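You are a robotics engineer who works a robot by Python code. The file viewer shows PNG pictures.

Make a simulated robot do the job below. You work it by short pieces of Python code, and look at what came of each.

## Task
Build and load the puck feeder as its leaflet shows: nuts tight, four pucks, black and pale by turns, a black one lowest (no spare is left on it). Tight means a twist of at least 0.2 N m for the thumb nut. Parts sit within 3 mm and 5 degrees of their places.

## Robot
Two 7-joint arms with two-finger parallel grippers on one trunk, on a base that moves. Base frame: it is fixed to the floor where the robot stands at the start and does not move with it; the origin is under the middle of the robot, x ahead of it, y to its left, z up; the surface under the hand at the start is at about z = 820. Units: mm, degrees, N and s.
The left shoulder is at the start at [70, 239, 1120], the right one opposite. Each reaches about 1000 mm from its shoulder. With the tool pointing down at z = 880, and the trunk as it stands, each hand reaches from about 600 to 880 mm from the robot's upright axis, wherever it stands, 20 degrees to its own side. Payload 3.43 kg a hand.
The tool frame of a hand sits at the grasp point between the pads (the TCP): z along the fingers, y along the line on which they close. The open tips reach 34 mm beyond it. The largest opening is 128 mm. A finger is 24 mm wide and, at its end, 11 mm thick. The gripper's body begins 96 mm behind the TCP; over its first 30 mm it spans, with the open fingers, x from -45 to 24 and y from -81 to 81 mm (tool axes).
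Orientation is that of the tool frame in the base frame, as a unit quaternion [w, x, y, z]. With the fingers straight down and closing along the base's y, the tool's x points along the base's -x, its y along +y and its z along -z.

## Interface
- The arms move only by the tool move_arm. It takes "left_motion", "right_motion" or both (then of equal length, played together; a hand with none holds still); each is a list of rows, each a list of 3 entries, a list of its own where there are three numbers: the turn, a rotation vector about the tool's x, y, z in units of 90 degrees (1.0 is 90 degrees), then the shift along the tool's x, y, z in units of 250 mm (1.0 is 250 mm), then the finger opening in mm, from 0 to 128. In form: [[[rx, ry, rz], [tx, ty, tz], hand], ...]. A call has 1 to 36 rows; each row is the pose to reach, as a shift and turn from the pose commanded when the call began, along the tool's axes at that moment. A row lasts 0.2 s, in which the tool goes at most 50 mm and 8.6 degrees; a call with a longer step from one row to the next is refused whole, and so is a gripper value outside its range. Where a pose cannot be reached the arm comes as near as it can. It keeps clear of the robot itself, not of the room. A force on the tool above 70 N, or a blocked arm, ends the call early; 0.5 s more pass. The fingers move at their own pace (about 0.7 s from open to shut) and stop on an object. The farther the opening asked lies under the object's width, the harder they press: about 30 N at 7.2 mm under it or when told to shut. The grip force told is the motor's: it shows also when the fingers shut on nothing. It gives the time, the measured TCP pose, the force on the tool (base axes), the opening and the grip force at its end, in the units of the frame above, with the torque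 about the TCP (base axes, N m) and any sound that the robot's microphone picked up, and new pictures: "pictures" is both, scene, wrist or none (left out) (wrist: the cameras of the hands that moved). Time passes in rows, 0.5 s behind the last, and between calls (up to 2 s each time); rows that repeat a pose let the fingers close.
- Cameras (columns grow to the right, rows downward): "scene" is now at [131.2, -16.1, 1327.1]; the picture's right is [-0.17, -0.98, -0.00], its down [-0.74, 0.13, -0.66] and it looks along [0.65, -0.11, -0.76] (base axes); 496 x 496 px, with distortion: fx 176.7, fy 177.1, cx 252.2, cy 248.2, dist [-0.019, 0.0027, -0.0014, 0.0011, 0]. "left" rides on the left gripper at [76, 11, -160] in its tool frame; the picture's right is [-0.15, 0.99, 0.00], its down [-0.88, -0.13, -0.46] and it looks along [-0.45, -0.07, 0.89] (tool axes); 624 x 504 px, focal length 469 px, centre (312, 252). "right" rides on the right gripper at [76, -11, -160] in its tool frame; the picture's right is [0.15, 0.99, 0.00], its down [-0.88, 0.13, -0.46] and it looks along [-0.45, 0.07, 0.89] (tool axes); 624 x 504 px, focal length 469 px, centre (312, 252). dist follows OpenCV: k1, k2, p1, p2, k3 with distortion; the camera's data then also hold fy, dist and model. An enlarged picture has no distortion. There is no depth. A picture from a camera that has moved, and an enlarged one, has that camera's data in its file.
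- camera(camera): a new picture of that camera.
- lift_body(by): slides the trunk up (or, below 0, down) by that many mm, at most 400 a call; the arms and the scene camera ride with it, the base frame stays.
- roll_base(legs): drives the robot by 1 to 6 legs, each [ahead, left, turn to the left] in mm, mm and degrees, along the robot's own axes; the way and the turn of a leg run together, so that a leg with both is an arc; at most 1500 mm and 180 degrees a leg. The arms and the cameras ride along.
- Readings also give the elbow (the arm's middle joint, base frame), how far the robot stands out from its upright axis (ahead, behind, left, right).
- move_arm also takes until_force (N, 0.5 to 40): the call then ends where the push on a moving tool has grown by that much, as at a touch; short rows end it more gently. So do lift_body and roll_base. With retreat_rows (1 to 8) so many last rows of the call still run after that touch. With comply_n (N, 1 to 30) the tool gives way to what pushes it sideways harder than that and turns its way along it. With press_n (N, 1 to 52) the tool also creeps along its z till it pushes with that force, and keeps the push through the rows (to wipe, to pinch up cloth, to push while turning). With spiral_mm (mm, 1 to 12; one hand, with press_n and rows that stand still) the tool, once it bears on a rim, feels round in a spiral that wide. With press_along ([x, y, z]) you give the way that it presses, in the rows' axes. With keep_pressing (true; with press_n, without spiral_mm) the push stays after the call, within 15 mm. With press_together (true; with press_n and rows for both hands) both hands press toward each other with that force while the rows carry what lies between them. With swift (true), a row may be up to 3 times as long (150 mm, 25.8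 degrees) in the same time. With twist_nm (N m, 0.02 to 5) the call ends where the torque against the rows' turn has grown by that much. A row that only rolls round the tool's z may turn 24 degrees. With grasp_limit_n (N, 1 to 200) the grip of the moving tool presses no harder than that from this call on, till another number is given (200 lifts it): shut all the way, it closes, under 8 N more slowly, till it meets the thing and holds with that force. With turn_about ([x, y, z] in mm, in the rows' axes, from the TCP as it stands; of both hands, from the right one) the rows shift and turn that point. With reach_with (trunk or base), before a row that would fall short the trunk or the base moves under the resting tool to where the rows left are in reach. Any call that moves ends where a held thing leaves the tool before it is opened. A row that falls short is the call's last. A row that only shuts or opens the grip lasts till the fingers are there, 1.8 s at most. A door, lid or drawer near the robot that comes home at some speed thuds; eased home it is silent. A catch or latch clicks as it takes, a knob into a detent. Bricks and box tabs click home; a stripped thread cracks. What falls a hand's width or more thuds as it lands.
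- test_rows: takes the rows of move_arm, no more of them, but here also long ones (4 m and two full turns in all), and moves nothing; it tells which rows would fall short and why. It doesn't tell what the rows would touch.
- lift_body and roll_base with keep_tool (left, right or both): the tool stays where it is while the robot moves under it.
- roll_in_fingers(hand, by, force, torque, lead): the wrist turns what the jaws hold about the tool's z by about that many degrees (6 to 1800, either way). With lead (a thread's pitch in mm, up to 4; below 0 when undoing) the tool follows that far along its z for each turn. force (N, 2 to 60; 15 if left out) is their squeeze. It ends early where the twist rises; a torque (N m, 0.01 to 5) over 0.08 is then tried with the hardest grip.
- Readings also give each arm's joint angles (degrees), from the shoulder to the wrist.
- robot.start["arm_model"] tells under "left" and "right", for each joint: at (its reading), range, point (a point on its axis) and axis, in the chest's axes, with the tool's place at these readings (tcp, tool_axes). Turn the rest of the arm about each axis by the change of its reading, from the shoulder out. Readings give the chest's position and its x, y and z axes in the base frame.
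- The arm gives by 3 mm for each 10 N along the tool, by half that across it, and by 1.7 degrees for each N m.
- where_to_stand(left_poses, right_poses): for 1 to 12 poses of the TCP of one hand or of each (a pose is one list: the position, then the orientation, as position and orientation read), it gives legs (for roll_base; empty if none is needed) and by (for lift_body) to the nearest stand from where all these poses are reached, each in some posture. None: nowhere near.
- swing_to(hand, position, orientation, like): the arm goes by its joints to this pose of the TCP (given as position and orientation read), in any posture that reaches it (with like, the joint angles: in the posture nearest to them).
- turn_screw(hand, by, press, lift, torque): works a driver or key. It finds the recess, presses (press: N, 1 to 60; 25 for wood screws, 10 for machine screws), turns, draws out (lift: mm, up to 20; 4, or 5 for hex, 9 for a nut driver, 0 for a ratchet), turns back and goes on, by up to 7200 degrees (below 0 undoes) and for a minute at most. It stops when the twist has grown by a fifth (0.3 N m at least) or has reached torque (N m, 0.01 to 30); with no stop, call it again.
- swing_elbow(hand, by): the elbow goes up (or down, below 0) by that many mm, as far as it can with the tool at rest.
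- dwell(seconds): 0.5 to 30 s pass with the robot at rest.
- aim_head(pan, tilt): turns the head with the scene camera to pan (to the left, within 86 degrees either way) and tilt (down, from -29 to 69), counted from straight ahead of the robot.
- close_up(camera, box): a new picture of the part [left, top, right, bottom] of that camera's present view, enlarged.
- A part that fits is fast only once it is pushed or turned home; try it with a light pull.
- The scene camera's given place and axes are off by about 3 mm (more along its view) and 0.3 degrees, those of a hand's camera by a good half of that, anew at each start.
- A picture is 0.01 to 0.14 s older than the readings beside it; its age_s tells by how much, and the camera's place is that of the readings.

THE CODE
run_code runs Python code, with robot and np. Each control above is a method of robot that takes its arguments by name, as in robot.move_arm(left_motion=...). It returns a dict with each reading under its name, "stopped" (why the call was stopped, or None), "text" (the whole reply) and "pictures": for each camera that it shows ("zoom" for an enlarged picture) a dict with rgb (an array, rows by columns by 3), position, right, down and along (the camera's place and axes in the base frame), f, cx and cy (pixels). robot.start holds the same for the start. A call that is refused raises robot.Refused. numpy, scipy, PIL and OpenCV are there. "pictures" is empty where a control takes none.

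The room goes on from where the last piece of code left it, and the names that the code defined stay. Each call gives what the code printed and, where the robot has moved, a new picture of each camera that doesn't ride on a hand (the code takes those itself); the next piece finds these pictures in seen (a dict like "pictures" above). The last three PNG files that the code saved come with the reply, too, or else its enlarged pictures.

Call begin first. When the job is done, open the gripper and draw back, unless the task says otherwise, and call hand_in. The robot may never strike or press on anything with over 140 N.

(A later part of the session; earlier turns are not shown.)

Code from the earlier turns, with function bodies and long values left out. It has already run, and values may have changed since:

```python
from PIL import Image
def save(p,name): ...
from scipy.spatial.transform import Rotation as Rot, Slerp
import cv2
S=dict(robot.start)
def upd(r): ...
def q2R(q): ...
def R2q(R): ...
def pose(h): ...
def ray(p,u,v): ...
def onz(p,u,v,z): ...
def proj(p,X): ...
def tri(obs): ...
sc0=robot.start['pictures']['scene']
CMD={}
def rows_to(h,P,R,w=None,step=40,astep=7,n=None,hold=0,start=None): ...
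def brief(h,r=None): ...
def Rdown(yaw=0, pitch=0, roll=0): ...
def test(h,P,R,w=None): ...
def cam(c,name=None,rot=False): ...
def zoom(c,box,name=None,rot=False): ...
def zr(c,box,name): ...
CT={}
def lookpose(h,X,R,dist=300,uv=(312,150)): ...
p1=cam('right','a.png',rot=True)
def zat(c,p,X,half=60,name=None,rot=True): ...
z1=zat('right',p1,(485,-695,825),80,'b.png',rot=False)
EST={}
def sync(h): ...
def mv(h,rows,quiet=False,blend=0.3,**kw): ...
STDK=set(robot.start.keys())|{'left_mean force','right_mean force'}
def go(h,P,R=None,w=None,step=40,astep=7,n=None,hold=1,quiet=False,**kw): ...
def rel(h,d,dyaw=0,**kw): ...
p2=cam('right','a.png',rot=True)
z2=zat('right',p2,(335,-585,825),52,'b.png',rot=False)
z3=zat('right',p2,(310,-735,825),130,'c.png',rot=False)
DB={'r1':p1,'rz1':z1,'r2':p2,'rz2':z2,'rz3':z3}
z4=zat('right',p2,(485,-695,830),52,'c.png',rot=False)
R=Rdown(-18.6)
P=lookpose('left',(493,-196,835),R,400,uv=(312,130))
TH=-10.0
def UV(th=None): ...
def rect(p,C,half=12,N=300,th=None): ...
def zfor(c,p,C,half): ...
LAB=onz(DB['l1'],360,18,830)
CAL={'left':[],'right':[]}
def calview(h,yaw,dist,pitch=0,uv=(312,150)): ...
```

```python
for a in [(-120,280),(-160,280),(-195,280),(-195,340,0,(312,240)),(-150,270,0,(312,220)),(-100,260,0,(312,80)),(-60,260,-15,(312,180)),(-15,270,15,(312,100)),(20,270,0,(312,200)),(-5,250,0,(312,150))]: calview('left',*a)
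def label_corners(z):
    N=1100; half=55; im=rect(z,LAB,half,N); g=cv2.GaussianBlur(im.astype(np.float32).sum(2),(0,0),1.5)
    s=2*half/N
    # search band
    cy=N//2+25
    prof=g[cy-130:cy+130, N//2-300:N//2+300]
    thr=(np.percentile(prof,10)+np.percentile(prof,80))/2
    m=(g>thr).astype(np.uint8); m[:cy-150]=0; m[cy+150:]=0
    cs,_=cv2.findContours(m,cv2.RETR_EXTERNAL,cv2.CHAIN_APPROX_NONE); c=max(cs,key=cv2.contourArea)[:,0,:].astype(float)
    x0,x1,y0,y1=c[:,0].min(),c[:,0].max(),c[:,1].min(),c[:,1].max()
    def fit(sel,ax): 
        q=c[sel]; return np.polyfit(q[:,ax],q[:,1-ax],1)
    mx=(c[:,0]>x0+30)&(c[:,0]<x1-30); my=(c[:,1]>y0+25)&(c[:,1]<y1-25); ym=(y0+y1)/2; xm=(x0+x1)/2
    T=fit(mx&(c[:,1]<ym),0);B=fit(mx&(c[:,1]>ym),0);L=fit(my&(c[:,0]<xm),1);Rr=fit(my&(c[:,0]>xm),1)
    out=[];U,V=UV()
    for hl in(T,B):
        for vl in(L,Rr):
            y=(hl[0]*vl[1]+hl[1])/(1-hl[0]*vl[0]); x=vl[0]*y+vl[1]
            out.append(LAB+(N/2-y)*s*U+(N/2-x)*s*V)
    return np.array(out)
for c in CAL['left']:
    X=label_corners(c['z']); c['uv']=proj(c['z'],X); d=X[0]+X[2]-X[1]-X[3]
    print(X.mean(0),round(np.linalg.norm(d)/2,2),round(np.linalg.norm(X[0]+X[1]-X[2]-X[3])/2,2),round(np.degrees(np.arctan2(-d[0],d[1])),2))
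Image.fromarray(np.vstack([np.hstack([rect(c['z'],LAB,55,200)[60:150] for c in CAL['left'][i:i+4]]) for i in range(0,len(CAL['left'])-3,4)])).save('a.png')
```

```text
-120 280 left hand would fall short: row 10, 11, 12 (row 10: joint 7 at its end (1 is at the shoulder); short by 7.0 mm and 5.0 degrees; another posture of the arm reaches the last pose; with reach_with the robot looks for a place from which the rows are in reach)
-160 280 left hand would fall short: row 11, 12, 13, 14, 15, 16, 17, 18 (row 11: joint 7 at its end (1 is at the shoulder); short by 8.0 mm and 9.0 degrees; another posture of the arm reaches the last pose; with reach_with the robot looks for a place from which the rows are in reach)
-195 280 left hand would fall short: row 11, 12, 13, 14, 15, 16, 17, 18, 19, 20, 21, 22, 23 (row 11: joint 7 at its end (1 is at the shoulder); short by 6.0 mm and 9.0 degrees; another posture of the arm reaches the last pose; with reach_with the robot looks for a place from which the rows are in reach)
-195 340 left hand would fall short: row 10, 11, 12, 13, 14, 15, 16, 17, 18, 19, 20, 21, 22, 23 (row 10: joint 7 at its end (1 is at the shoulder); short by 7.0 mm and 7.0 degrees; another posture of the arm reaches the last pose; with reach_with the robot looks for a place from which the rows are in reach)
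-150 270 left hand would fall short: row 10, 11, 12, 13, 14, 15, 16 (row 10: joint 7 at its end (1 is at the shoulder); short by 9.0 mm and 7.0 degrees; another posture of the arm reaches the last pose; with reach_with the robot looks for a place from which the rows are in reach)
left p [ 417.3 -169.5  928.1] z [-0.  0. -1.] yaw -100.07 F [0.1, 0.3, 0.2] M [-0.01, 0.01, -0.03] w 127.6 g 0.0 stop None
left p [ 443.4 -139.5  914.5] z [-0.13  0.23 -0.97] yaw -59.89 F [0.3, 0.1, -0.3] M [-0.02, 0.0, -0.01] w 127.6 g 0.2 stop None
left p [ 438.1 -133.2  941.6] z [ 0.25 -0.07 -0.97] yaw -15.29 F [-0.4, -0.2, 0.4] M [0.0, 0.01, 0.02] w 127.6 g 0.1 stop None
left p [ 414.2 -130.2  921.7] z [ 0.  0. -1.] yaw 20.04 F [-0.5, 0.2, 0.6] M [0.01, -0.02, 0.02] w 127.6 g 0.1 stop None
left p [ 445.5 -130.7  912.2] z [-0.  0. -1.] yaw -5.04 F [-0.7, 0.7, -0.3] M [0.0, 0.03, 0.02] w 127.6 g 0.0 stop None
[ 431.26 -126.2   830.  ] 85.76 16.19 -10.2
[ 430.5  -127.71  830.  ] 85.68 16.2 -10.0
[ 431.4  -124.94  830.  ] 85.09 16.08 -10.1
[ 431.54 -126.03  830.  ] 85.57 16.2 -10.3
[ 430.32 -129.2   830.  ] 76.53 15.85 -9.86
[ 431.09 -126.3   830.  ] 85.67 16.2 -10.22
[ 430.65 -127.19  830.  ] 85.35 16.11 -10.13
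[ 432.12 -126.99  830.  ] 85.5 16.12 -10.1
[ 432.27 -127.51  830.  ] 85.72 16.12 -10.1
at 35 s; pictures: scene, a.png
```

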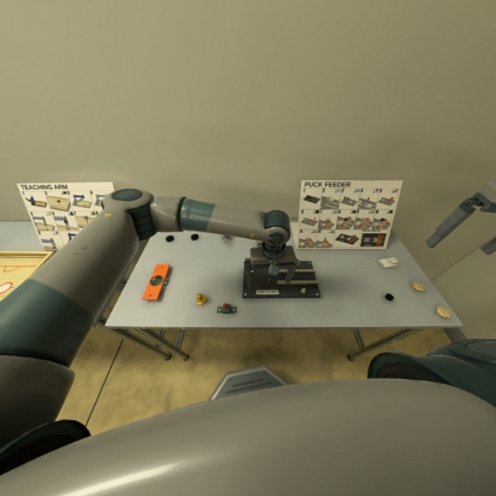

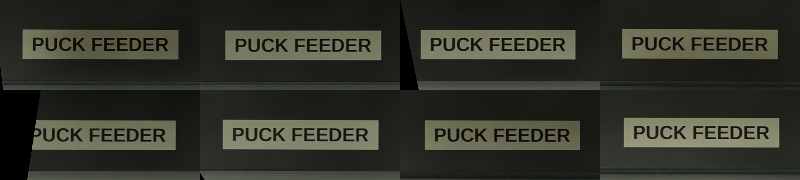

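```python
from scipy.optimize import least_squares
def Rc(p): return np.stack([p['right'],p['down'],p['along']],1)
def orth(M):
    u,s,vt=np.linalg.svd(M); return u@vt
NOM={'left':np.array([76,11,-160.]),'right':np.array([76,-11,-160.])}
for c in CAL['left']:
    P,R=c['pose']; Pe,Re=c['est']
    print(R.T@(c['p']['position']-P), np.degrees(Rot.from_matrix(orth(CT['left'][1]).T@R.T@orth(Rc(c['p']))).as_rotvec()), Re.T@(c['p']['position']-Pe))
def BA(h,views,fixlab=None):
    A=np.mean([c['pose'][1].T@Rc(c['p']) for c in views],0); A=orth(A)
    c0=np.mean([c['pose'][1].T@(c['p']['position']-c['pose'][0]) for c in views],0)
    def res(x):
        lab=x[:6]; dc=x[6:9]; dr=x[9:12]; out=[dc/1.5,dr/0.17]
        U,V=UV(lab[3]); X=np.array([lab[:3]+a*lab[5]/2*U+b*lab[4]/2*V for a in(1,-1) for b in(1,-1)])
        for i,c in enumerate(views):
            e=x[12+6*i:18+6*i]; P,R=c['pose']
            Pc=(c['p']['position']+P+R@c0)/2; Rcam=orth(Rc(c['p'])+R@A)
            Pc=Pc+R@dc+e[:3]; Rcam=Rcam@Rot.from_rotvec(np.radians(dr+e[3:])).as_matrix()
            q=dict(c['z']); q.update(position=Pc,right=Rcam[:,0],down=Rcam[:,1],along=Rcam[:,2])
            out+=[((proj(q,X)-c['uv'])/0.7).ravel(),e[:3]/0.5,e[3:]/0.08]
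        return np.concatenate(out)
    x0=np.r_[LAB,-10.1,85.5,16.1,np.zeros(6+6*len(views))]
    s=least_squares(res,x0); cov=np.linalg.inv(s.jac.T@s.jac)
    print('cost',s.cost*2,'n',len(s.fun)-len(x0)); print(s.x[:12]); print(np.sqrt(np.diag(cov))[:12]); print(c0)
    return s.x,A,c0
vl=[c for i,c in enumerate(CAL['left']) if i!=4]
xl,Al,c0l=BA('left',vl)
print(xl[12:].reshape(-1,6))
```

```text
[  74.79   12.38 -160.58] [ 0.13 -0.    0.04] [  76.81   12.44 -160.25]
[  75.29    9.31 -160.83] [-0.02 -0.02 -0.06] [  75.07   10.18 -160.81]
[  74.59   12.64 -159.19] [ 0.04 -0.12  0.05] [  75.49   12.05 -159.34]
[  75.63   11.51 -161.79] [ 0.09 -0.02  0.08] [  76.9    12.67 -159.97]
[  74.61   11.83 -160.35] [ 0.2  -0.06  0.01] [  73.95   11.2  -160.79]
[  74.98   10.44 -160.63] [-0.09 -0.02  0.08] [  75.55   11.47 -160.36]
[  76.93    9.35 -159.3 ] [ 0.08  0.05 -0.01] [  75.86   10.01 -159.28]
[  75.27    9.89 -159.8 ] [ 0.    0.19 -0.09] [  75.41   10.4  -159.65]
[  74.96   11.11 -159.7 ] [-0.07  0.02 -0.07] [  74.7    10.17 -160.56]
cost 16.204129928288385 n 58
[ 432.16 -126.    831.65  -10.15   85.18   16.09   -0.28    1.19   -0.15
   -0.13   -0.02    0.01]
[0.43 0.44 1.58 0.17 0.46 0.1  0.78 0.75 1.23 0.13 0.13 0.16]
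[  75.3    10.83 -160.23]
[[ 0.3  -0.04 -0.32 -0.03  0.01 -0.02]
 [ 0.1   0.25 -0.01  0.02  0.02  0.05]
 [ 0.2  -0.25  0.42 -0.06  0.01  0.04]
 [-0.17 -0.09 -0.03  0.   -0.02 -0.03]
 [-0.18 -0.06  0.1  -0.   -0.02 -0.02]
 [-0.13 -0.04 -0.04  0.01 -0.01 -0.  ]
 [ 0.06 -0.13  0.11 -0.01 -0.01 -0.02]
 [-0.19  0.35 -0.23  0.03  0.04  0.  ]]
at 35 s; pictures: none, as the robot has not moved
```

```python
from PIL import ImageDraw
TH=-10.15
HE={'left':dict(A=Al,c0=c0l,dc=xl[6:9].copy(),dr=xl[9:12].copy()),'right':dict(A=orth(CT['right'][1]),c0=np.array([76,-11,-160.3]),dc=np.zeros(3),dr=np.zeros(3))}
def fix(h,p):
    H=HE[h]; P,R=pose(h); Pe,Re=EST[h]
    Pc=(p['position']+P+R@H['c0']+Pe+Re@H['c0'])/3; Rcam=orth(Rc(p)+R@H['A']+Re@H['A'])
    q=dict(p); q['raw']=(p['position'],Rc(p))
    q['tool']=(Pc-Rcam@H['A'].T@H['c0'],Rcam@H['A'].T)
    Pc=Pc+R@H['dc']; Rcam=Rcam@Rot.from_rotvec(np.radians(H['dr'])).as_matrix()
    q.update(position=Pc,right=Rcam[:,0],down=Rcam[:,1],along=Rcam[:,2]); return q
def shot(h,name=None): return fix(h,cam(h,name,rot=False))
MON={}
def peek(h,items,half=12,N=300,name='a.png',cols=3,gain=None,key=None):
    p=shot(h); tiles=[];rec=[]
    for n,it in items.items():
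        C=np.array(it[:3],float); hf=it[3] if len(it)>3 else half
        z=fix(h,zfor(h,p,C,hf)); im=rect(z,C,hf,N).astype(float)
        im=255*(im/max(np.percentile(im,99.5),30)).clip(0,1)**0.7
        I=Image.fromarray(im.astype(np.uint8)); d=ImageDraw.Draw(I)
        for k in range(-int(hf//5),int(hf//5)+1):
            t=N/2+k*5*N/(2*hf); L=10 if k==0 else 5
            for seg in([t,0,t,L],[t,N-L,t,N],[0,t,L,t],[N-L,t,N,t]): d.line(seg,fill=(0,255,255))
        d.line([N/2-4,N/2,N/2+4,N/2],fill=(255,0,255)); d.line([N/2,N/2-4,N/2,N/2+4],fill=(255,0,255)); d.text((12,12),n,fill=(255,255,0))
        tiles.append(np.asarray(I)); rec.append((n,z,C,hf))
    cols=min(cols,len(tiles))
    while len(tiles)%cols: tiles.append(np.zeros((N,N,3),np.uint8))
    Image.fromarray(np.vstack([np.hstack(tiles[i:i+cols]) for i in range(0,len(tiles),cols)])).save(name)
    key=key or 'm%d'%len(MON); MON[key]=dict(rec=rec,N=N,cols=cols,p=p); print('montage',key,'cam',p['position']); return key
def obs(key,x,y):
    M=MON[key];N=M['N']; n,z,C,hf=M['rec'][int(y//N)*M['cols']+int(x//N)]; U,V=UV(); s=2*hf/N
    X=C+(N/2-y%N)*s*U+(N/2-x%N)*s*V; u,v=proj(z,X); return (z,u,v)
def at(key,x,y,z): 
    p,u,v=obs(key,x,y); return onz(p,u,v,z)
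def T(X):
    U,V=UV(); X=np.array(X); return np.array([X@U,X@V,X[2]])
def B(u,v,z):
    U,V=UV(); return u*U+v*V+np.array([0,0,z])
l1=DB['l1']
F=dict(dowN=onz(l1,366,83,843),dowF=onz(l1,459,105,843),studN=onz(l1,189,73,865),studF=onz(l1,247,224,865),railN=onz(l1,322,86,843),railF=onz(l1,339,150,843))
for k,v in F.items(): print(k,T(v))
R=Rdown(-1.6); go('left',lookpose('left',B(520,-95,840),R,330,(312,120)),R,hold=3)
peek('left',F,half=16); shot('left','b.png');
```

```text
dowN [493.57 -55.81 843.  ]
dowF [530.66  10.65 843.  ]
studN [ 446.75 -178.34  865.  ]
studF [ 570.86 -179.58  865.  ]
railN [485.92 -89.07 843.  ]
railF [538.25 -89.58 843.  ]
left p [ 505.7 -186.7 1001.9] z [ 0.  0. -1.] yaw -1.38 F [0.6, 0.0, -0.4] M [0.02, -0.02, 0.0] w 127.6 g 0.0 stop None
montage m0 cam [ 430.64 -173.48 1162.14]
at 36 s; pictures: scene, a.png, b.png
```

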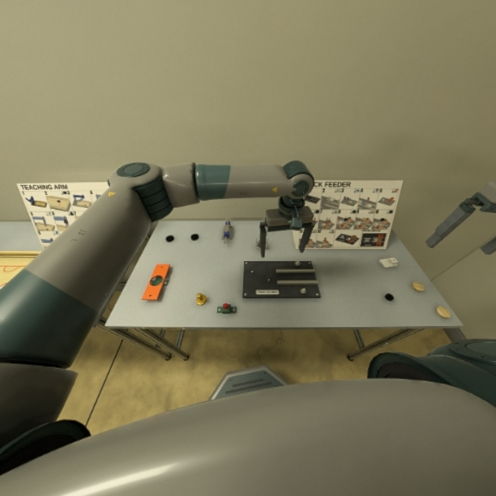

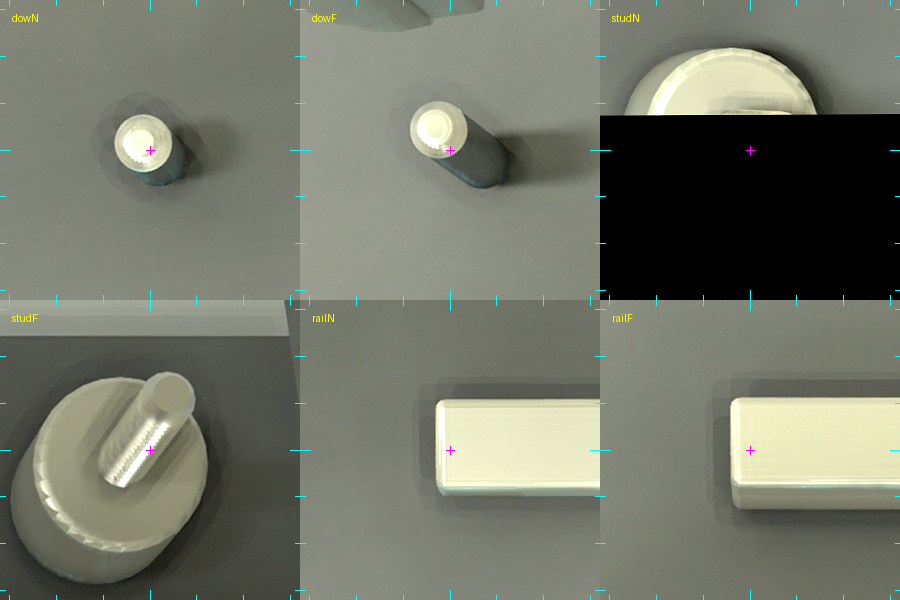

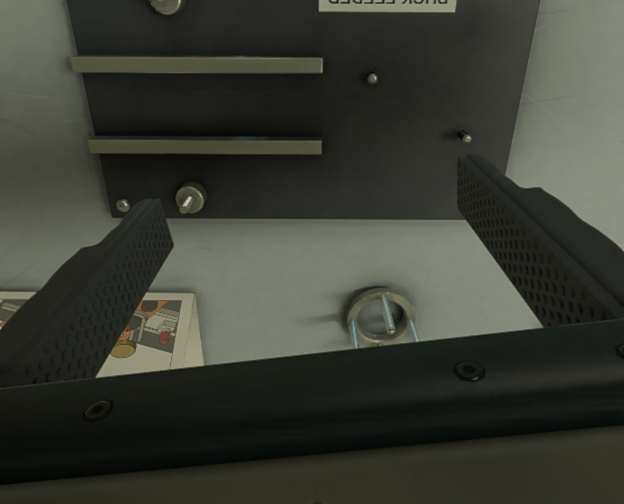

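```python
R=Rdown(-1.6,15); go('left',lookpose('left',B(510,-95,840),R,340,(312,190)),R,hold=3)
peek('left',F,half=16,name='a.png')
R=Rdown(-75,5); go('left',lookpose('left',B(510,-95,840),R,340,(312,180)),R,hold=3)
peek('left',F,half=16,name='b.png'); shot('left','c.png');
```

```text
left p [ 407.5 -173.7  985.4] z [ 0.26 -0.01 -0.96] yaw -1.28 F [-0.3, 1.1, -0.4] M [-0.01, -0.03, -0.02] w 127.6 g 0.0 stop None
montage m1 cam [ 293.98 -159.3  1119.84]
left p [ 478.1 -140.2  998.9] z [ 0.02 -0.09 -1.  ] yaw -75.02 F [-0.7, -0.1, -0.5] M [0.01, 0.0, 0.0] w 127.6 g 0.0 stop None
montage m2 cam [ 467.34  -50.72 1151.74]
at 40 s; pictures: scene, a.png, b.png, c.png
```

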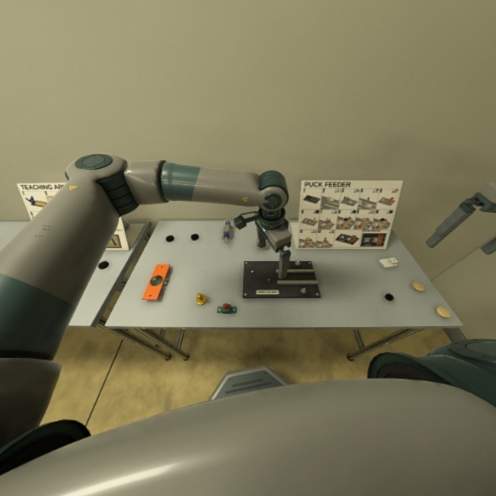

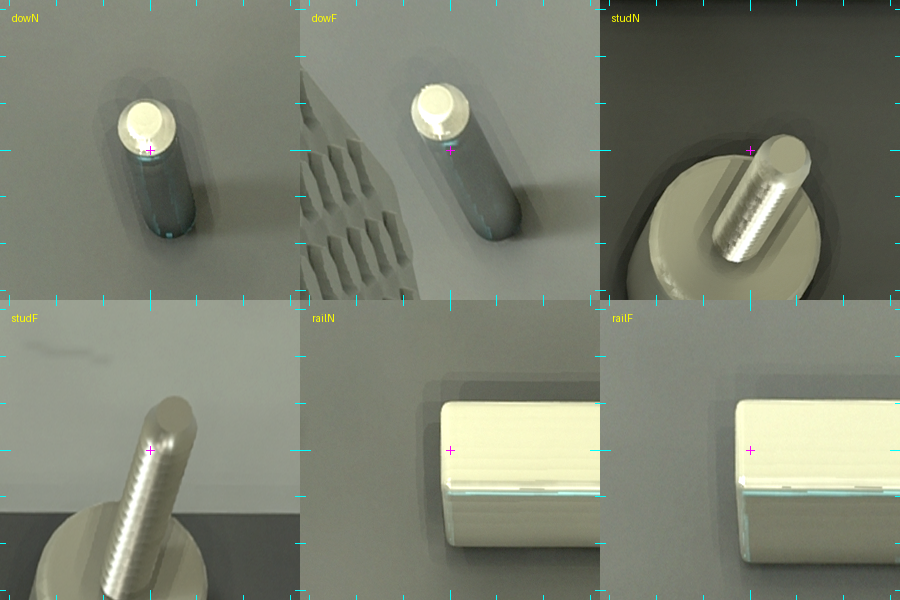

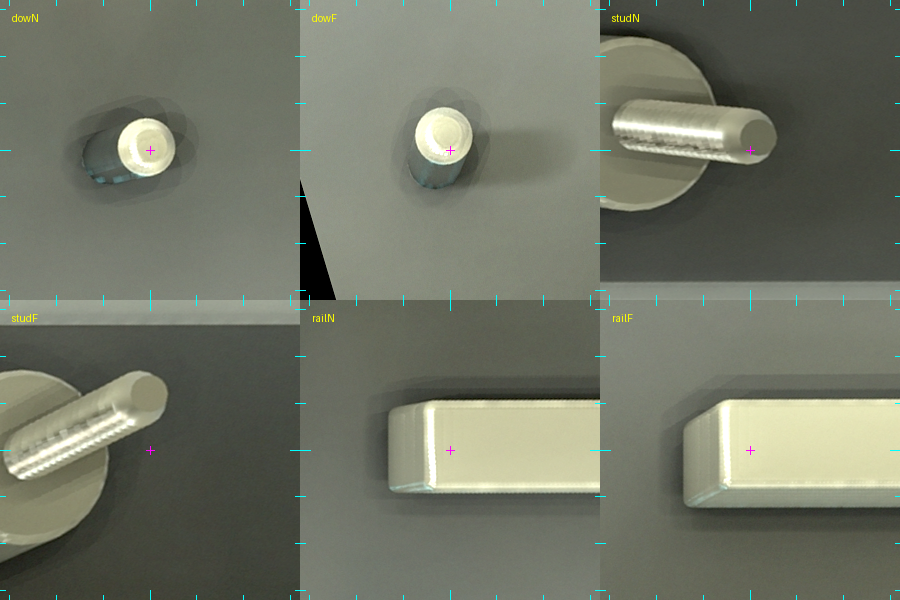

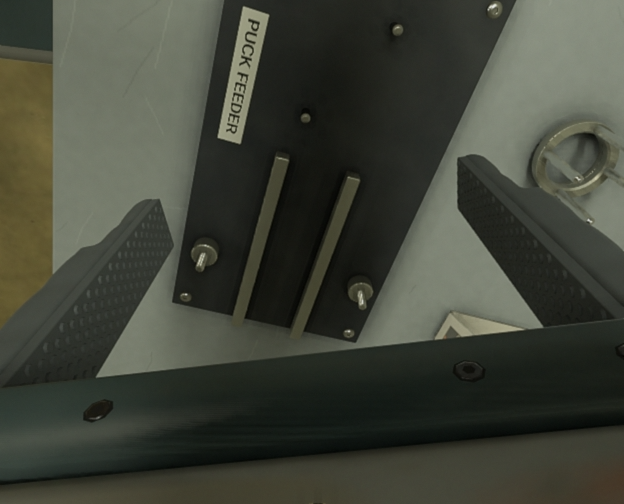

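```python
def TR(name,*o):
    X,e=tri([obs(*a) for a in o]); print(name,T(X),e); return X
G={}
G['dowN']=TR('dowN',('m0',142,141),('m1',145,120),('m2',148,146))
G['dowF']=TR('dowF',('m0',435,126),('m1',436,103),('m2',445,133))
G['studN']=TR('studN',('m1',787,155),('m2',758,137))
G['studF']=TR('studF',('m0',173,393),('m1',175,415),('m2',149,395))
TR('studF base',('m0',121,464),('m1',122,586),('m2',22,457))
TR('studN base',('m1',735,240),('m2',633,124))
TR('railN far corner',('m0',437,400),('m1',441,402),('m2',427,401))
TR('railN near corner',('m0',437,487),('m1',441,490),('m2',429,489))
TR('railF far corner',('m0',731,398),('m1',736,400),('m2',721,399))
TR('railF near corner',('m0',731,486),('m1',736,488),('m2',723,487))
TR('railF near bottom corner',('m0',733,509),('m1',743,563),('m2',684,507))
TR('dowN base',('m0',163,164),('m1',172,215),('m2',106,160))
```

```text
dowN [494.18 -55.33 846.09] [0.04 0.74 0.72]
dowF [532.19  10.96 846.8 ] [0.08 0.63 0.68]
studN [ 448.09 -183.19  860.41] [0.58 0.58]
studF [ 578.78 -183.33  860.42] [0.06 0.39 0.45]
studF base [ 578.9  -183.19  840.57] [0.08 0.34 0.31]
studN base [ 448.14 -183.13  840.78] [0.51 0.51]
railN far corner [491.51 -87.64 841.55] [0.09 0.54 0.5 ]
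railN near corner [482.08 -87.69 841.72] [0.04 0.45 0.43]
railF far corner [544.33 -87.57 841.45] [0.11 0.6  0.5 ]
railF near corner [534.81 -87.61 841.68] [0.11 0.53 0.42]
railF near bottom corner [535.   -87.61 830.67] [0.13 0.65 0.52]
dowN base [493.87 -55.45 829.9 ] [0.32 0.85 0.84]
at 40 s; pictures: none, as the robot has not moved
```

```python
R=Rdown(-1.6); P=lookpose('left',B(760,30,840),R,370,(312,150)); test('left',P,R)
go('left',P,R,hold=3)
DB['l2']=shot('left','b.png')
items=dict(cyl=list(onz(sc0,225,213,835))+[75],cage=list(onz(sc0,264,226,830))+[50],nut=list(onz(sc0,272,209,830))+[25])
peek('left',items,N=400,name='a.png')
```

```text
every row is in reach
left p [ 734.3 -102.3 1037.5] z [-0.  0. -1.] yaw -1.49 F [0.8, 0.0, -0.1] M [0.04, -0.02, 0.05] w 127.6 g 0.0 stop None
montage m3 cam [ 660.76  -88.23 1197.38]
at 43 s; pictures: scene, b.png, a.png
```

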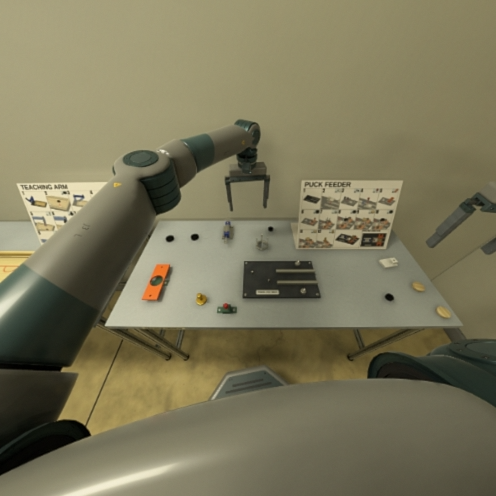

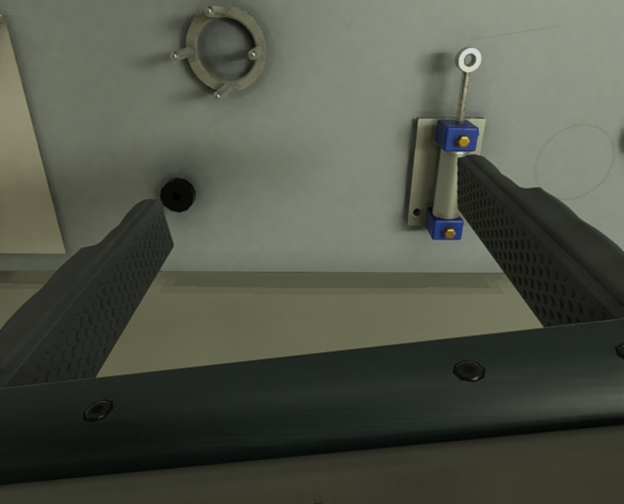

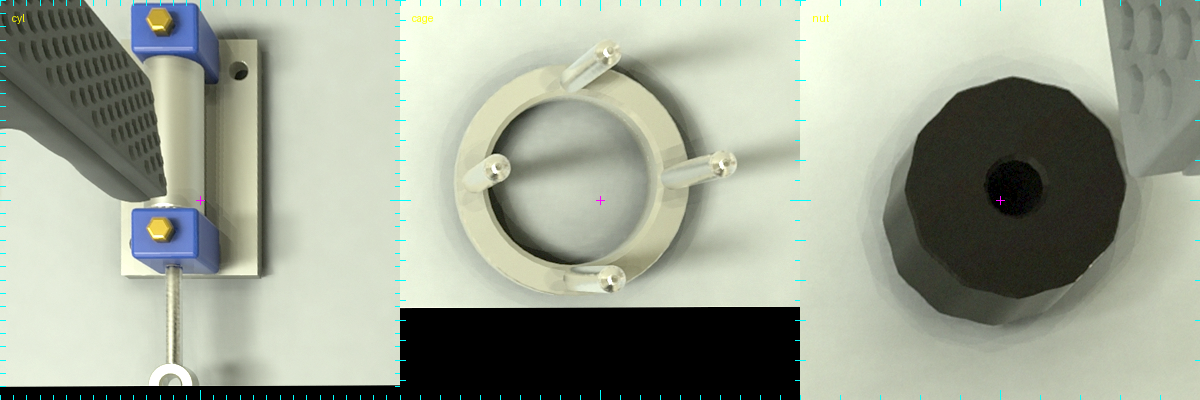

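```python
print(T(at('m3',170,383,850)),T(at('m3',573,180,835)),T(at('m3',1015,187,835)))
cy=B(765,135,828)
R=Rdown(-1.6); go('left',lookpose('left',B(755,135,840),R,310,(312,130)),R,hold=3)
peek('left',dict(cyl=list(cy)+[80]),N=800,name='a.png')
R=Rdown(-80,0); P=lookpose('left',B(755,135,840),R,330,(312,230)); test('left',P,R); go('left',P,R,hold=3)
peek('left',dict(cyl=list(cy)+[80]),N=800,name='b.png'); DB['l3']=shot('left','c.png')
```

```text
[695.96 138.33 850.  ] [690.5 -31.6 835. ] [801.8  -81.03 835.  ]
left p [776.7  -4.6 984. ] z [-0. -0. -1.] yaw -1.49 F [0.4, -0.1, 0.2] M [0.03, 0.01, 0.0] w 127.6 g 0.0 stop None
montage m4 cam [ 702.2    10.29 1144.15]
left hand would fall short: row 6, 7, 8, 9, 10, 11, 12 (row 6: joint 7 at its end (1 is at the shoulder); short by 5.0 mm and 6.0 degrees; another posture of the arm reaches the last pose; with reach_with the robot looks for a place from which the rows are in reach)
  >> left hand out of reach, approached as far as the arm can : row 6 (row 6: joint 7 at its end (1 is at the shoulder); short by 5.0 mm and 6.0 degrees)
left p [771.6  22.5 982.9] z [-0.01 -0.   -1.  ] yaw -34.69 F [0.4, 0.5, 0.3] M [0.0, 0.05, 0.0] w 127.6 g 0.1 stop None
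montage m5 cam [ 717.91   75.88 1142.85]
at 47 s; pictures: scene, a.png, b.png, c.png
```

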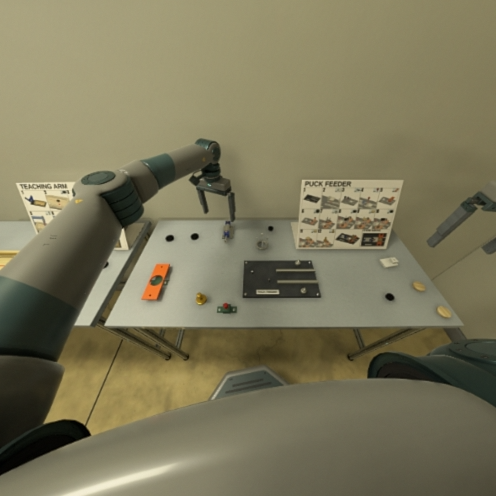

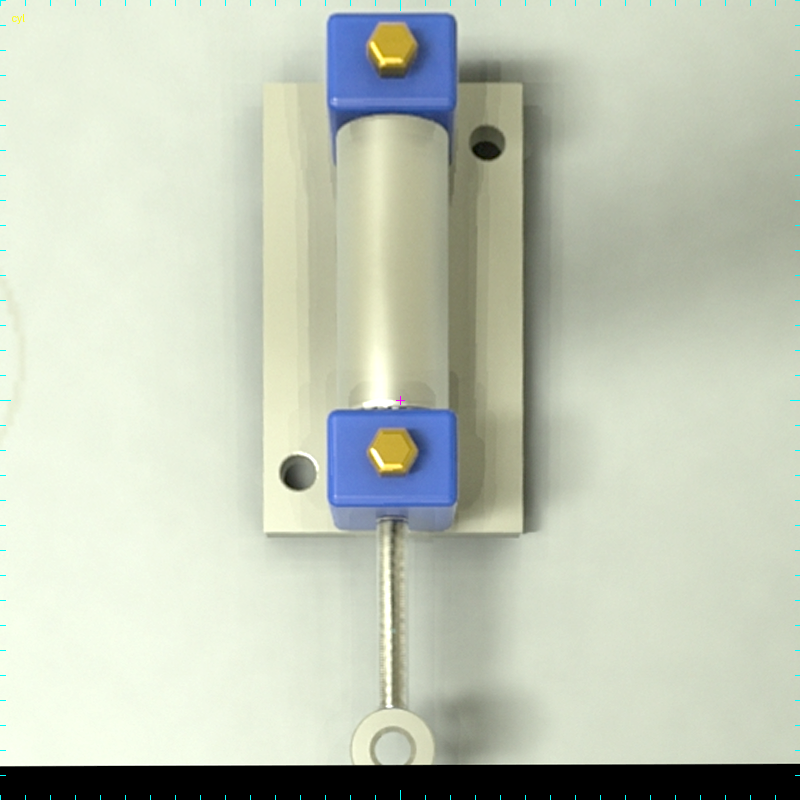

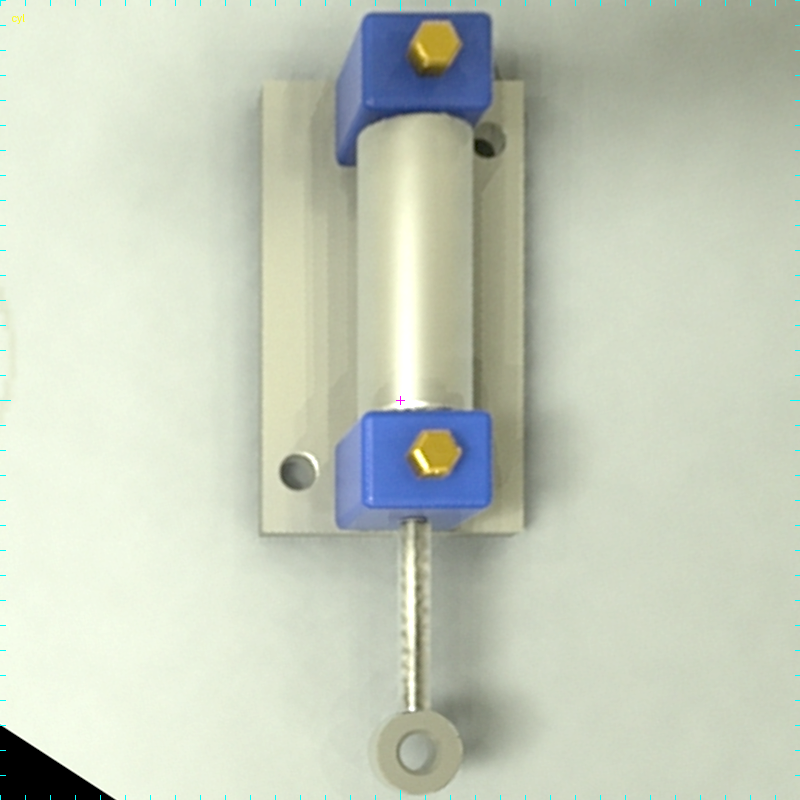

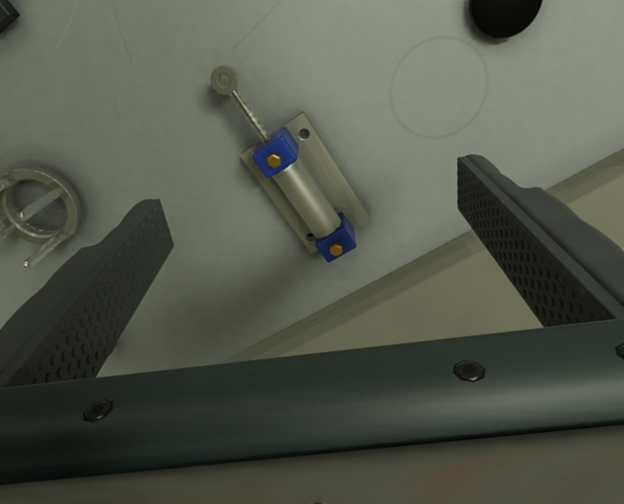

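```python
print(S['left_joint angles'],[ (k,S[k]) for k in S if 'allow' in k])
G['holeA']=TR('holeA',('m4',298,471),('m5',299,471))
G['holeB']=TR('holeB',('m4',487,142),('m5',488,139),('m3',239,70))
TR('eye',('m4',392,750),('m5',419,752),('m3',170,385))
TR('port near',('m4',392,449),('m5',437,451),('m3',159,229))
TR('port far',('m4',392,43),('m5',438,41),('m3',158,20))
TR('block far top right corner',('m4',456,14),('m5',492,13),('m3',197,3))
TR('block near top left near corner',('m4',328,505),('m5',362,507),('m3',132,257))
TR('base far right',('m4',523,83),('m5',524,80),('m3',258,39))
TR('base near left',('m4',263,533),('m5',260,533),('m3',121,275))
_go=go
def go(h,P,R=None,w=None,step=40,astep=7,n=None,hold=1,quiet=False,check=True,**kw):
    if R is None: R=EST[h][1]
    rows=rows_to(h,P,R,w,step,astep,n,hold,start=EST[h])
    assert len(rows)<=36,len(rows)
    if check:
        t=robot.test_rows(**{h+'_motion':rows})['text']
        if 'every row' not in t: raise RuntimeError(t)
    return mv(h,rows,quiet=quiet,**kw)
```

```text
[89.1, 3.1, -92.8, 45.7, -88.3, 87.2, -172.1] [("right joints allow a turn about the tool's z of", [180.0, -200.0]), ("left joints allow a turn about the tool's z of", [0.0, -340.0])]
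holeA [750.62 155.34 828.93] [0.01 0.01]
holeB [815.95 118.   830.85] [0.54 0.2  0.37]
eye [694.63 136.79 854.4 ] [0.43 0.31 0.29]
port near [747.1  136.57 867.15] [0.31 0.18 0.14]
port far [818.16 136.61 868.01] [0.49 0.42 0.17]
block far top right corner [826.76 125.24 861.03] [0.61 0.23 0.5 ]
block near top left near corner [738.68 148.26 860.  ] [0.48 0.34 0.43]
base far right [827.74 110.84 830.7 ] [0.54 0.18 0.4 ]
base near left [738.29 162.85 830.18] [0.68 0.45 0.49]
at 47 s; pictures: none, as the robot has not moved
```

```python
R=Rdown(-1.6); go('left',lookpose('left',(800,226,825),R,330,(312,130)),R,hold=3)
items=dict(b1=list(onz(sc0,160,218,828))+[35],b2=list(onz(sc0,187,217,828))+[35])
peek('left',items,N=400,name='a.png')
go('left',lookpose('left',(540,300,840),R,380,(312,150)),R,hold=3)
br=onz(sc0,142,264,845); print(T(br))
peek('left',dict(br=list(br)+[100]),N=800,name='b.png'); DB['l4']=shot('left','c.png')
```

```text
left p [807.5 223.1 983.8] z [ 0.  0. -1.] yaw -1.83 F [0.5, 0.1, 0.2] M [0.0, 0.0, -0.01] w 127.6 g 0.0 stop None
montage m6 cam [ 731.37  237.18 1144.66]
left p [ 518.4  306.2 1044.5] z [ 0.01  0.   -1.  ] yaw -1.72 F [0.3, 1.1, 1.2] M [0.01, 0.03, -0.02] w 127.6 g 0.1 stop None
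[478.16 382.22 845.  ]
montage m7 cam [ 443.18  319.12 1205.5 ]
at 51 s; pictures: scene, a.png, b.png, c.png
```

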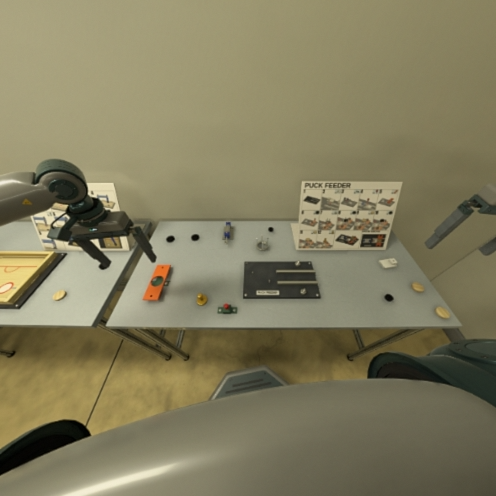

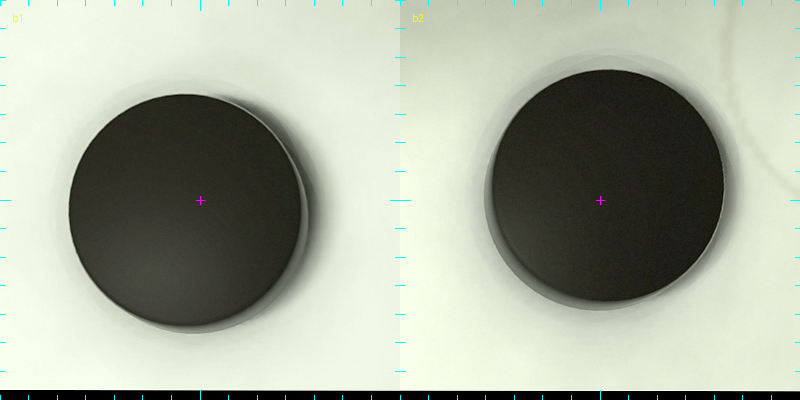

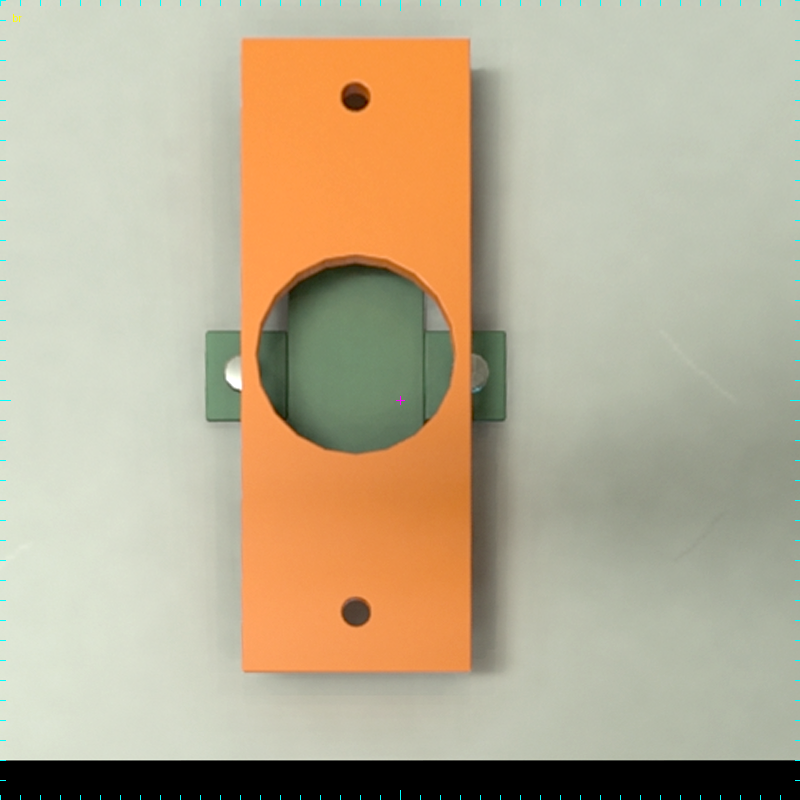

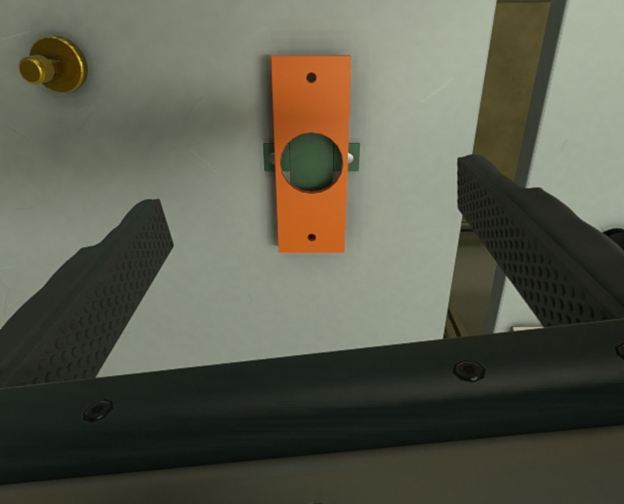

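```python
R=Rdown(70,8); go('left',lookpose('left',B(487,393,840),R,330,(312,200)),R,hold=3)
peek('left',dict(br=list(B(487,393,840))+[90]),N=600,name='a.png')
R=Rdown(-1.6); go('left',lookpose('left',(425,80,840),R,310,(312,130)),R,hold=3)
items=dict(w=list(onz(sc0,193,283,828))+[40],pin=list(onz(sc0,222,293,828))+[40])
peek('left',items,N=400,name='b.png')
R=Rdown(-1.6,15); go('left',lookpose('left',(425,80,840),R,330,(312,200)),R,hold=3)
items=dict(w=list(onz(sc0,193,283,828)+[12,0,0])+[50],pin=list(onz(sc0,222,293,828)+[12,0,0])+[50])
peek('left',items,N=400,name='c.png')
```

```text
left p [521.  245.1 977.8] z [ 0.05  0.13 -0.99] yaw 70.09 F [0.6, -0.6, 0.1] M [-0.02, -0.01, 0.02] w 127.6 g 0.1 stop None
montage m8 cam [ 477.08  158.71 1127.5 ]
left p [434.1  78.4 982.5] z [ 0.01 -0.   -1.  ] yaw -1.72 F [0.7, 0.0, 0.7] M [-0.02, 0.0, 0.01] w 127.6 g 0.1 stop None
montage m9 cam [ 358.69   92.79 1142.12]
Traceback (most recent call last):
  File "code24", line 7, in <module>
    R=Rdown(-1.6,15); go('left',lookpose('left',(425,80,840),R,330,(312,200)),R,hold=3)
                      ~~^^^^^^^^^^^^^^^^^^^^^^^^^^^^^^^^^^^^^^^^^^^^^^^^^^^^^^^^^^^^^^^
  File "code22", line 19, in go
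    if 'every row' not in t: raise RuntimeError(t)
                             ^^^^^^^^^^^^^^^^^^^^^
RuntimeError: left hand would fall short: row 3, 4, 5, 6 (row 3: joint 4 at its end (1 is at the shoulder); short by 32.0 mm and 5.0 degrees; the last pose is in reach with the trunk moved by 150.0 mm; with reach_with the robot looks for a place from which the rows are in reach)
at 57 s; pictures: scene, a.png, b.png
```

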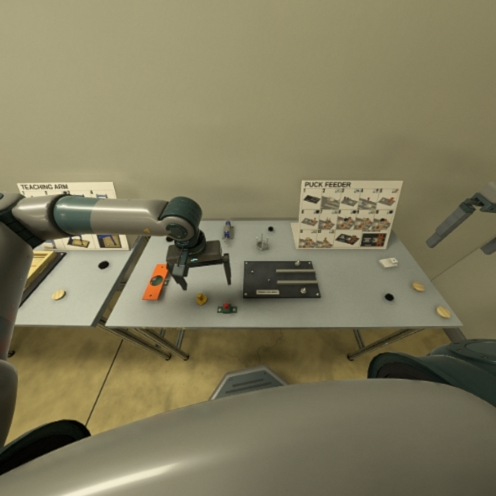

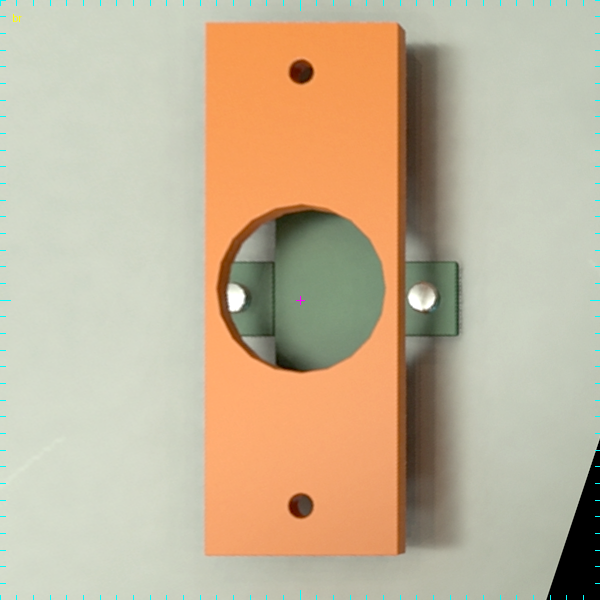

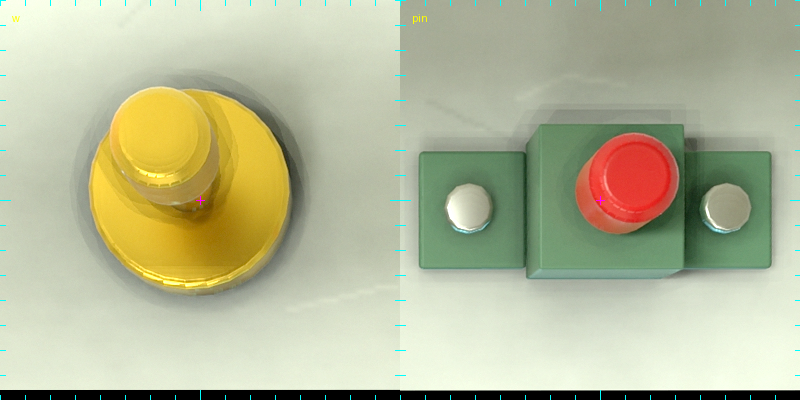

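```python
R=Rdown(-75,10); go('left',lookpose('left',(425,80,840),R,330,(312,200)),R,hold=3)
items=dict(w=list(onz(sc0,193,283,828)+[0,-12,0])+[50],pin=list(onz(sc0,222,293,828)+[0,-20,0])+[50])
peek('left',items,N=400,name='c.png')
G['brF']=TR('br hole far',('m7',355.5,97),('m8',301,71.5))
G['brN']=TR('br hole near',('m7',356,611.5),('m8',301,506))
TR('br corner far right',('m7',470,39),('m8',398,23))
TR('br corner near right',('m7',470,671),('m8',398,555))
TR('br corner near left',('m7',242,671),('m8',205,555))
TR('br corner far left',('m7',242,39),('m8',206,23))
TR('tab',('m7',506,421),('m8',457,336))
print(T(at('m6',185,210,830)),T(at('m6',608,185,830)))
```

```text
left p [413.5 143.9 978.1] z [ 0.05 -0.17 -0.98] yaw -75.16 F [-0.3, 0.2, -0.1] M [-0.03, 0.02, 0.02] w 127.6 g 0.1 stop None
montage m10 cam [ 398.89  245.67 1122.91]
br hole far [556.31 393.3  839.14] [0.39 0.39]
br hole near [425.57 393.1  839.56] [0.42 0.42]
br corner far right [571.08 364.21 838.92] [0.46 0.46]
br corner near right [410.65 364.16 838.96] [0.29 0.29]
br corner near left [410.65 422.11 839.2 ] [0.26 0.26]
br corner far left [571.14 422.15 838.79] [0.46 0.46]
tab [478.87 353.16 820.57] [0.34 0.34]
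[737.72 420.63 830.  ] [748.83 298.56 830.  ]
at 60 s; pictures: scene, c.png
```

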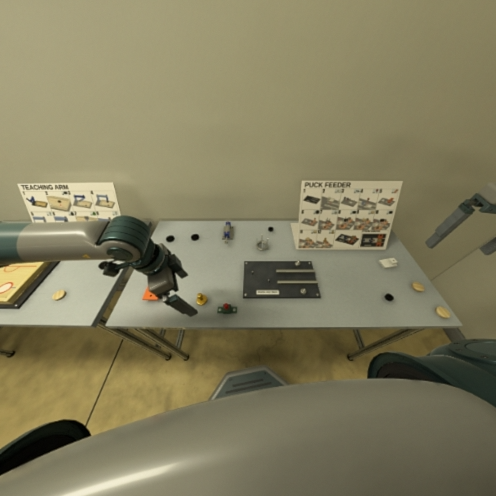

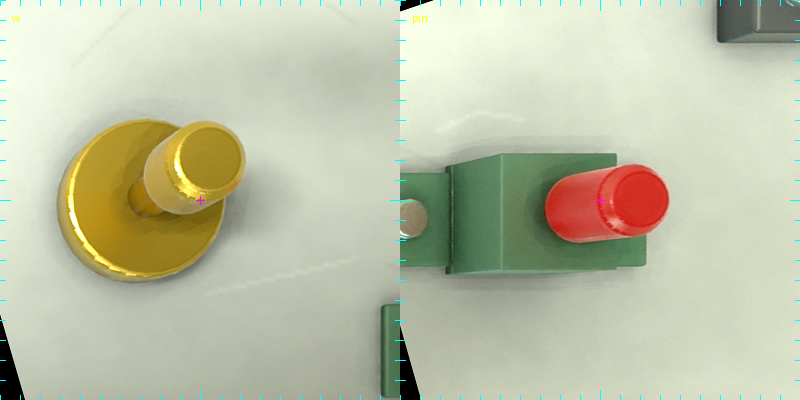

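```python
G['wtop']=TR('weight top',('m9',159,131),('m10',209,156))
G['wbase']=TR('weight disc',('m9',189,186),('m10',147,198))
G['pintop']=TR('pin top',('m9',635,176),('m10',638,197))
TR('pin head base',('m9',620,192),('m10',580,208))
TR('holder corner',('m9',541,125),('m10',502,154))
TR('holder tab corner',('m9',771,268),('m10',646,265))
for n,a,b in [('hole',(284,226),(275,255)),('lug1',(208,158),(180,215)),('lug2',(343,140),(315,166)),('lug3',(359,291),(372,293)),('lug4',(228,309),(239,339)),('s1',(202,92),(156,128)),('s3',(586,298),(620,213)),('s4',(239,344),(259,341))]:
    X,e=tri([(DB['rz1'],*a),(DB['rz4'],*b)]); print(n,T(X),e)
print(T(onz(DB['rz2'],413,184,832)))
print(T(onz(DB['rz3'],401,352,830)),T(onz(DB['rz3'],216,42,830)))
```

```text
weight top [419.7  200.96 865.14] [0.13 0.13]
weight disc [419.21 200.97 829.47] [0.07 0.07]
pin top [382.12 101.52 863.52] [0.34 0.34]
pin head base [381.82 101.07 846.23] [0.26 0.26]
holder corner [395.54 115.18 840.24] [0.19 0.19]
holder tab corner [370.05  65.98 822.28] [0.34 0.34]
hole [ 593.01 -603.89  841.07] [0.01 0.01]
lug1 [ 583.28 -616.44  841.29] [0.06 0.06]
lug2 [ 579.23 -595.34  841.  ] [0.01 0.01]
lug3 [ 602.66 -590.94  840.71] [0.07 0.07]
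lug4 [ 607.1  -612.23  840.14] [0.13 0.13]
s1 [ 574.96 -618.43  828.68] [0.02 0.02]
s3 [ 604.06 -551.73  827.96] [0.04 0.04]
s4 [ 615.68 -610.48  828.31] [0.11 0.11]
[ 426.37 -505.07  832.  ]
[ 471.66 -648.03  830.  ] [ 369.12 -677.26  830.  ]
at 60 s; pictures: none, as the robot has not moved
```

```python
go('left',[480,300,1080],Rdown(0))
go('right',[380,-330,1050],Rdown(-20))
for a in [(-20,300),(-60,280),(-10,340,0,(312,220)),(30,280),(70,270),(110,270,0,(312,200)),(150,270),(90,270,15,(312,150)),(60,260,-12,(312,150))]: calview('right',*a)
for c in CAL['right']:
    X=label_corners(c['z']); c['uv']=proj(c['z'],X); d=X[0]+X[2]-X[1]-X[3]; c['len']=np.linalg.norm(d)/2
    print(X.mean(0),round(np.linalg.norm(d)/2,2),round(np.linalg.norm(X[0]+X[1]-X[2]-X[3])/2,2),round(np.degrees(np.arctan2(-d[0],d[1])),2))
xr,Ar,c0r=BA('right',[c for c in CAL['right'] if 84<c['len']<87])
print(S['right_joint angles'])
```

```text
left p [ 478.7  299.9 1077.9] z [-0.01 -0.   -1.  ] yaw 0.11 F [0.4, 0.3, 0.2] M [0.01, 0.02, 0.01] w 127.6 g 0.1 stop None
right p [ 376.5 -328.1 1052.6] z [-0.    0.01 -1.  ] yaw -19.81 F [0.3, 0.3, 1.1] M [0.01, 0.02, 0.01] w 128.0 g 0.1 stop None
-20 300 right hand would fall short: row 6 (row 6: joint 1, 2 at its end (1 is at the shoulder); short by 34.0 mm and 0.0 degrees; another posture of the arm reaches the last pose; with reach_with the robot looks for a place from which the rows are in reach)
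-60 280 right hand would fall short: row 6 (row 6: joint 1, 2 at its end (1 is at the shoulder); short by 40.0 mm and 7.0 degrees; another posture of the arm reaches the last pose; with reach_with the robot looks for a place from which the rows are in reach)
-10 340 right hand would fall short: row 3, 6 (row 3: joint 4 at its end (1 is at the shoulder); short by 38.0 mm and 2.0 degrees; another posture of the arm reaches the last pose; with reach_with the robot looks for a place from which the rows are in reach)
30 280 right hand would fall short: row 7, 8 (row 7: joint 1, 2 at its end (1 is at the shoulder); short by 17.0 mm and 3.0 degrees; another posture of the arm reaches the last pose; with reach_with the robot looks for a place from which the rows are in reach)
70 270 right hand would fall short: row 11, 12, 13 (row 11: joint 1, 2 at its end (1 is at the shoulder); short by 17.0 mm and 6.0 degrees; another posture of the arm reaches the last pose; with reach_with the robot looks for a place from which the rows are in reach)
110 270 right hand would fall short: row 17, 18, 19 (row 17: joint 1, 2 at its end (1 is at the shoulder); short by 15.0 mm and 7.0 degrees; another posture of the arm reaches the last pose; with reach_with the robot looks for a place from which the rows are in reach)
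150 270 right hand would fall short: row 21, 22, 23, 24, 25 (row 21: joint 1, 2 at its end (1 is at the shoulder); short by 11.0 mm and 7.0 degrees; another posture of the arm reaches the last pose; with reach_with the robot looks for a place from which the rows are in reach)
right p [ 428.9 -145.3  929.8] z [-0.    0.26 -0.97] yaw 90.14 F [0.4, -1.0, -0.2] M [0.0, 0.0, 0.01] w 128.0 g 0.3 stop None
60 260 right hand would fall short: row 1, 2, 3, 4, 5, 6 (row 1: joint 1, 2 at its end (1 is at the shoulder); short by 4.0 mm and 2.0 degrees; another posture of the arm reaches the last pose; with reach_with the robot looks for a place from which the rows are in reach)
[ 434.17 -125.28  830.  ] 85.79 16.2 -9.98
cost 0.06929512576643639 n 2
[ 437.64 -186.46  936.67   -9.98   46.92    8.86   -0.      0.      0.
    0.     -0.     -0.  ]
[ 171038.15 3036870.12 5294738.45       0.25 1929725.9   364400.32
       1.5        1.5        1.5        0.17       0.17       0.17]
[  76.15  -12.2  -160.72]
[-63.5, 146.8, 37.7, 134.3, 78.6, -33.7, 5.5]
at 70 s; pictures: scene, 184_zoom.png
```

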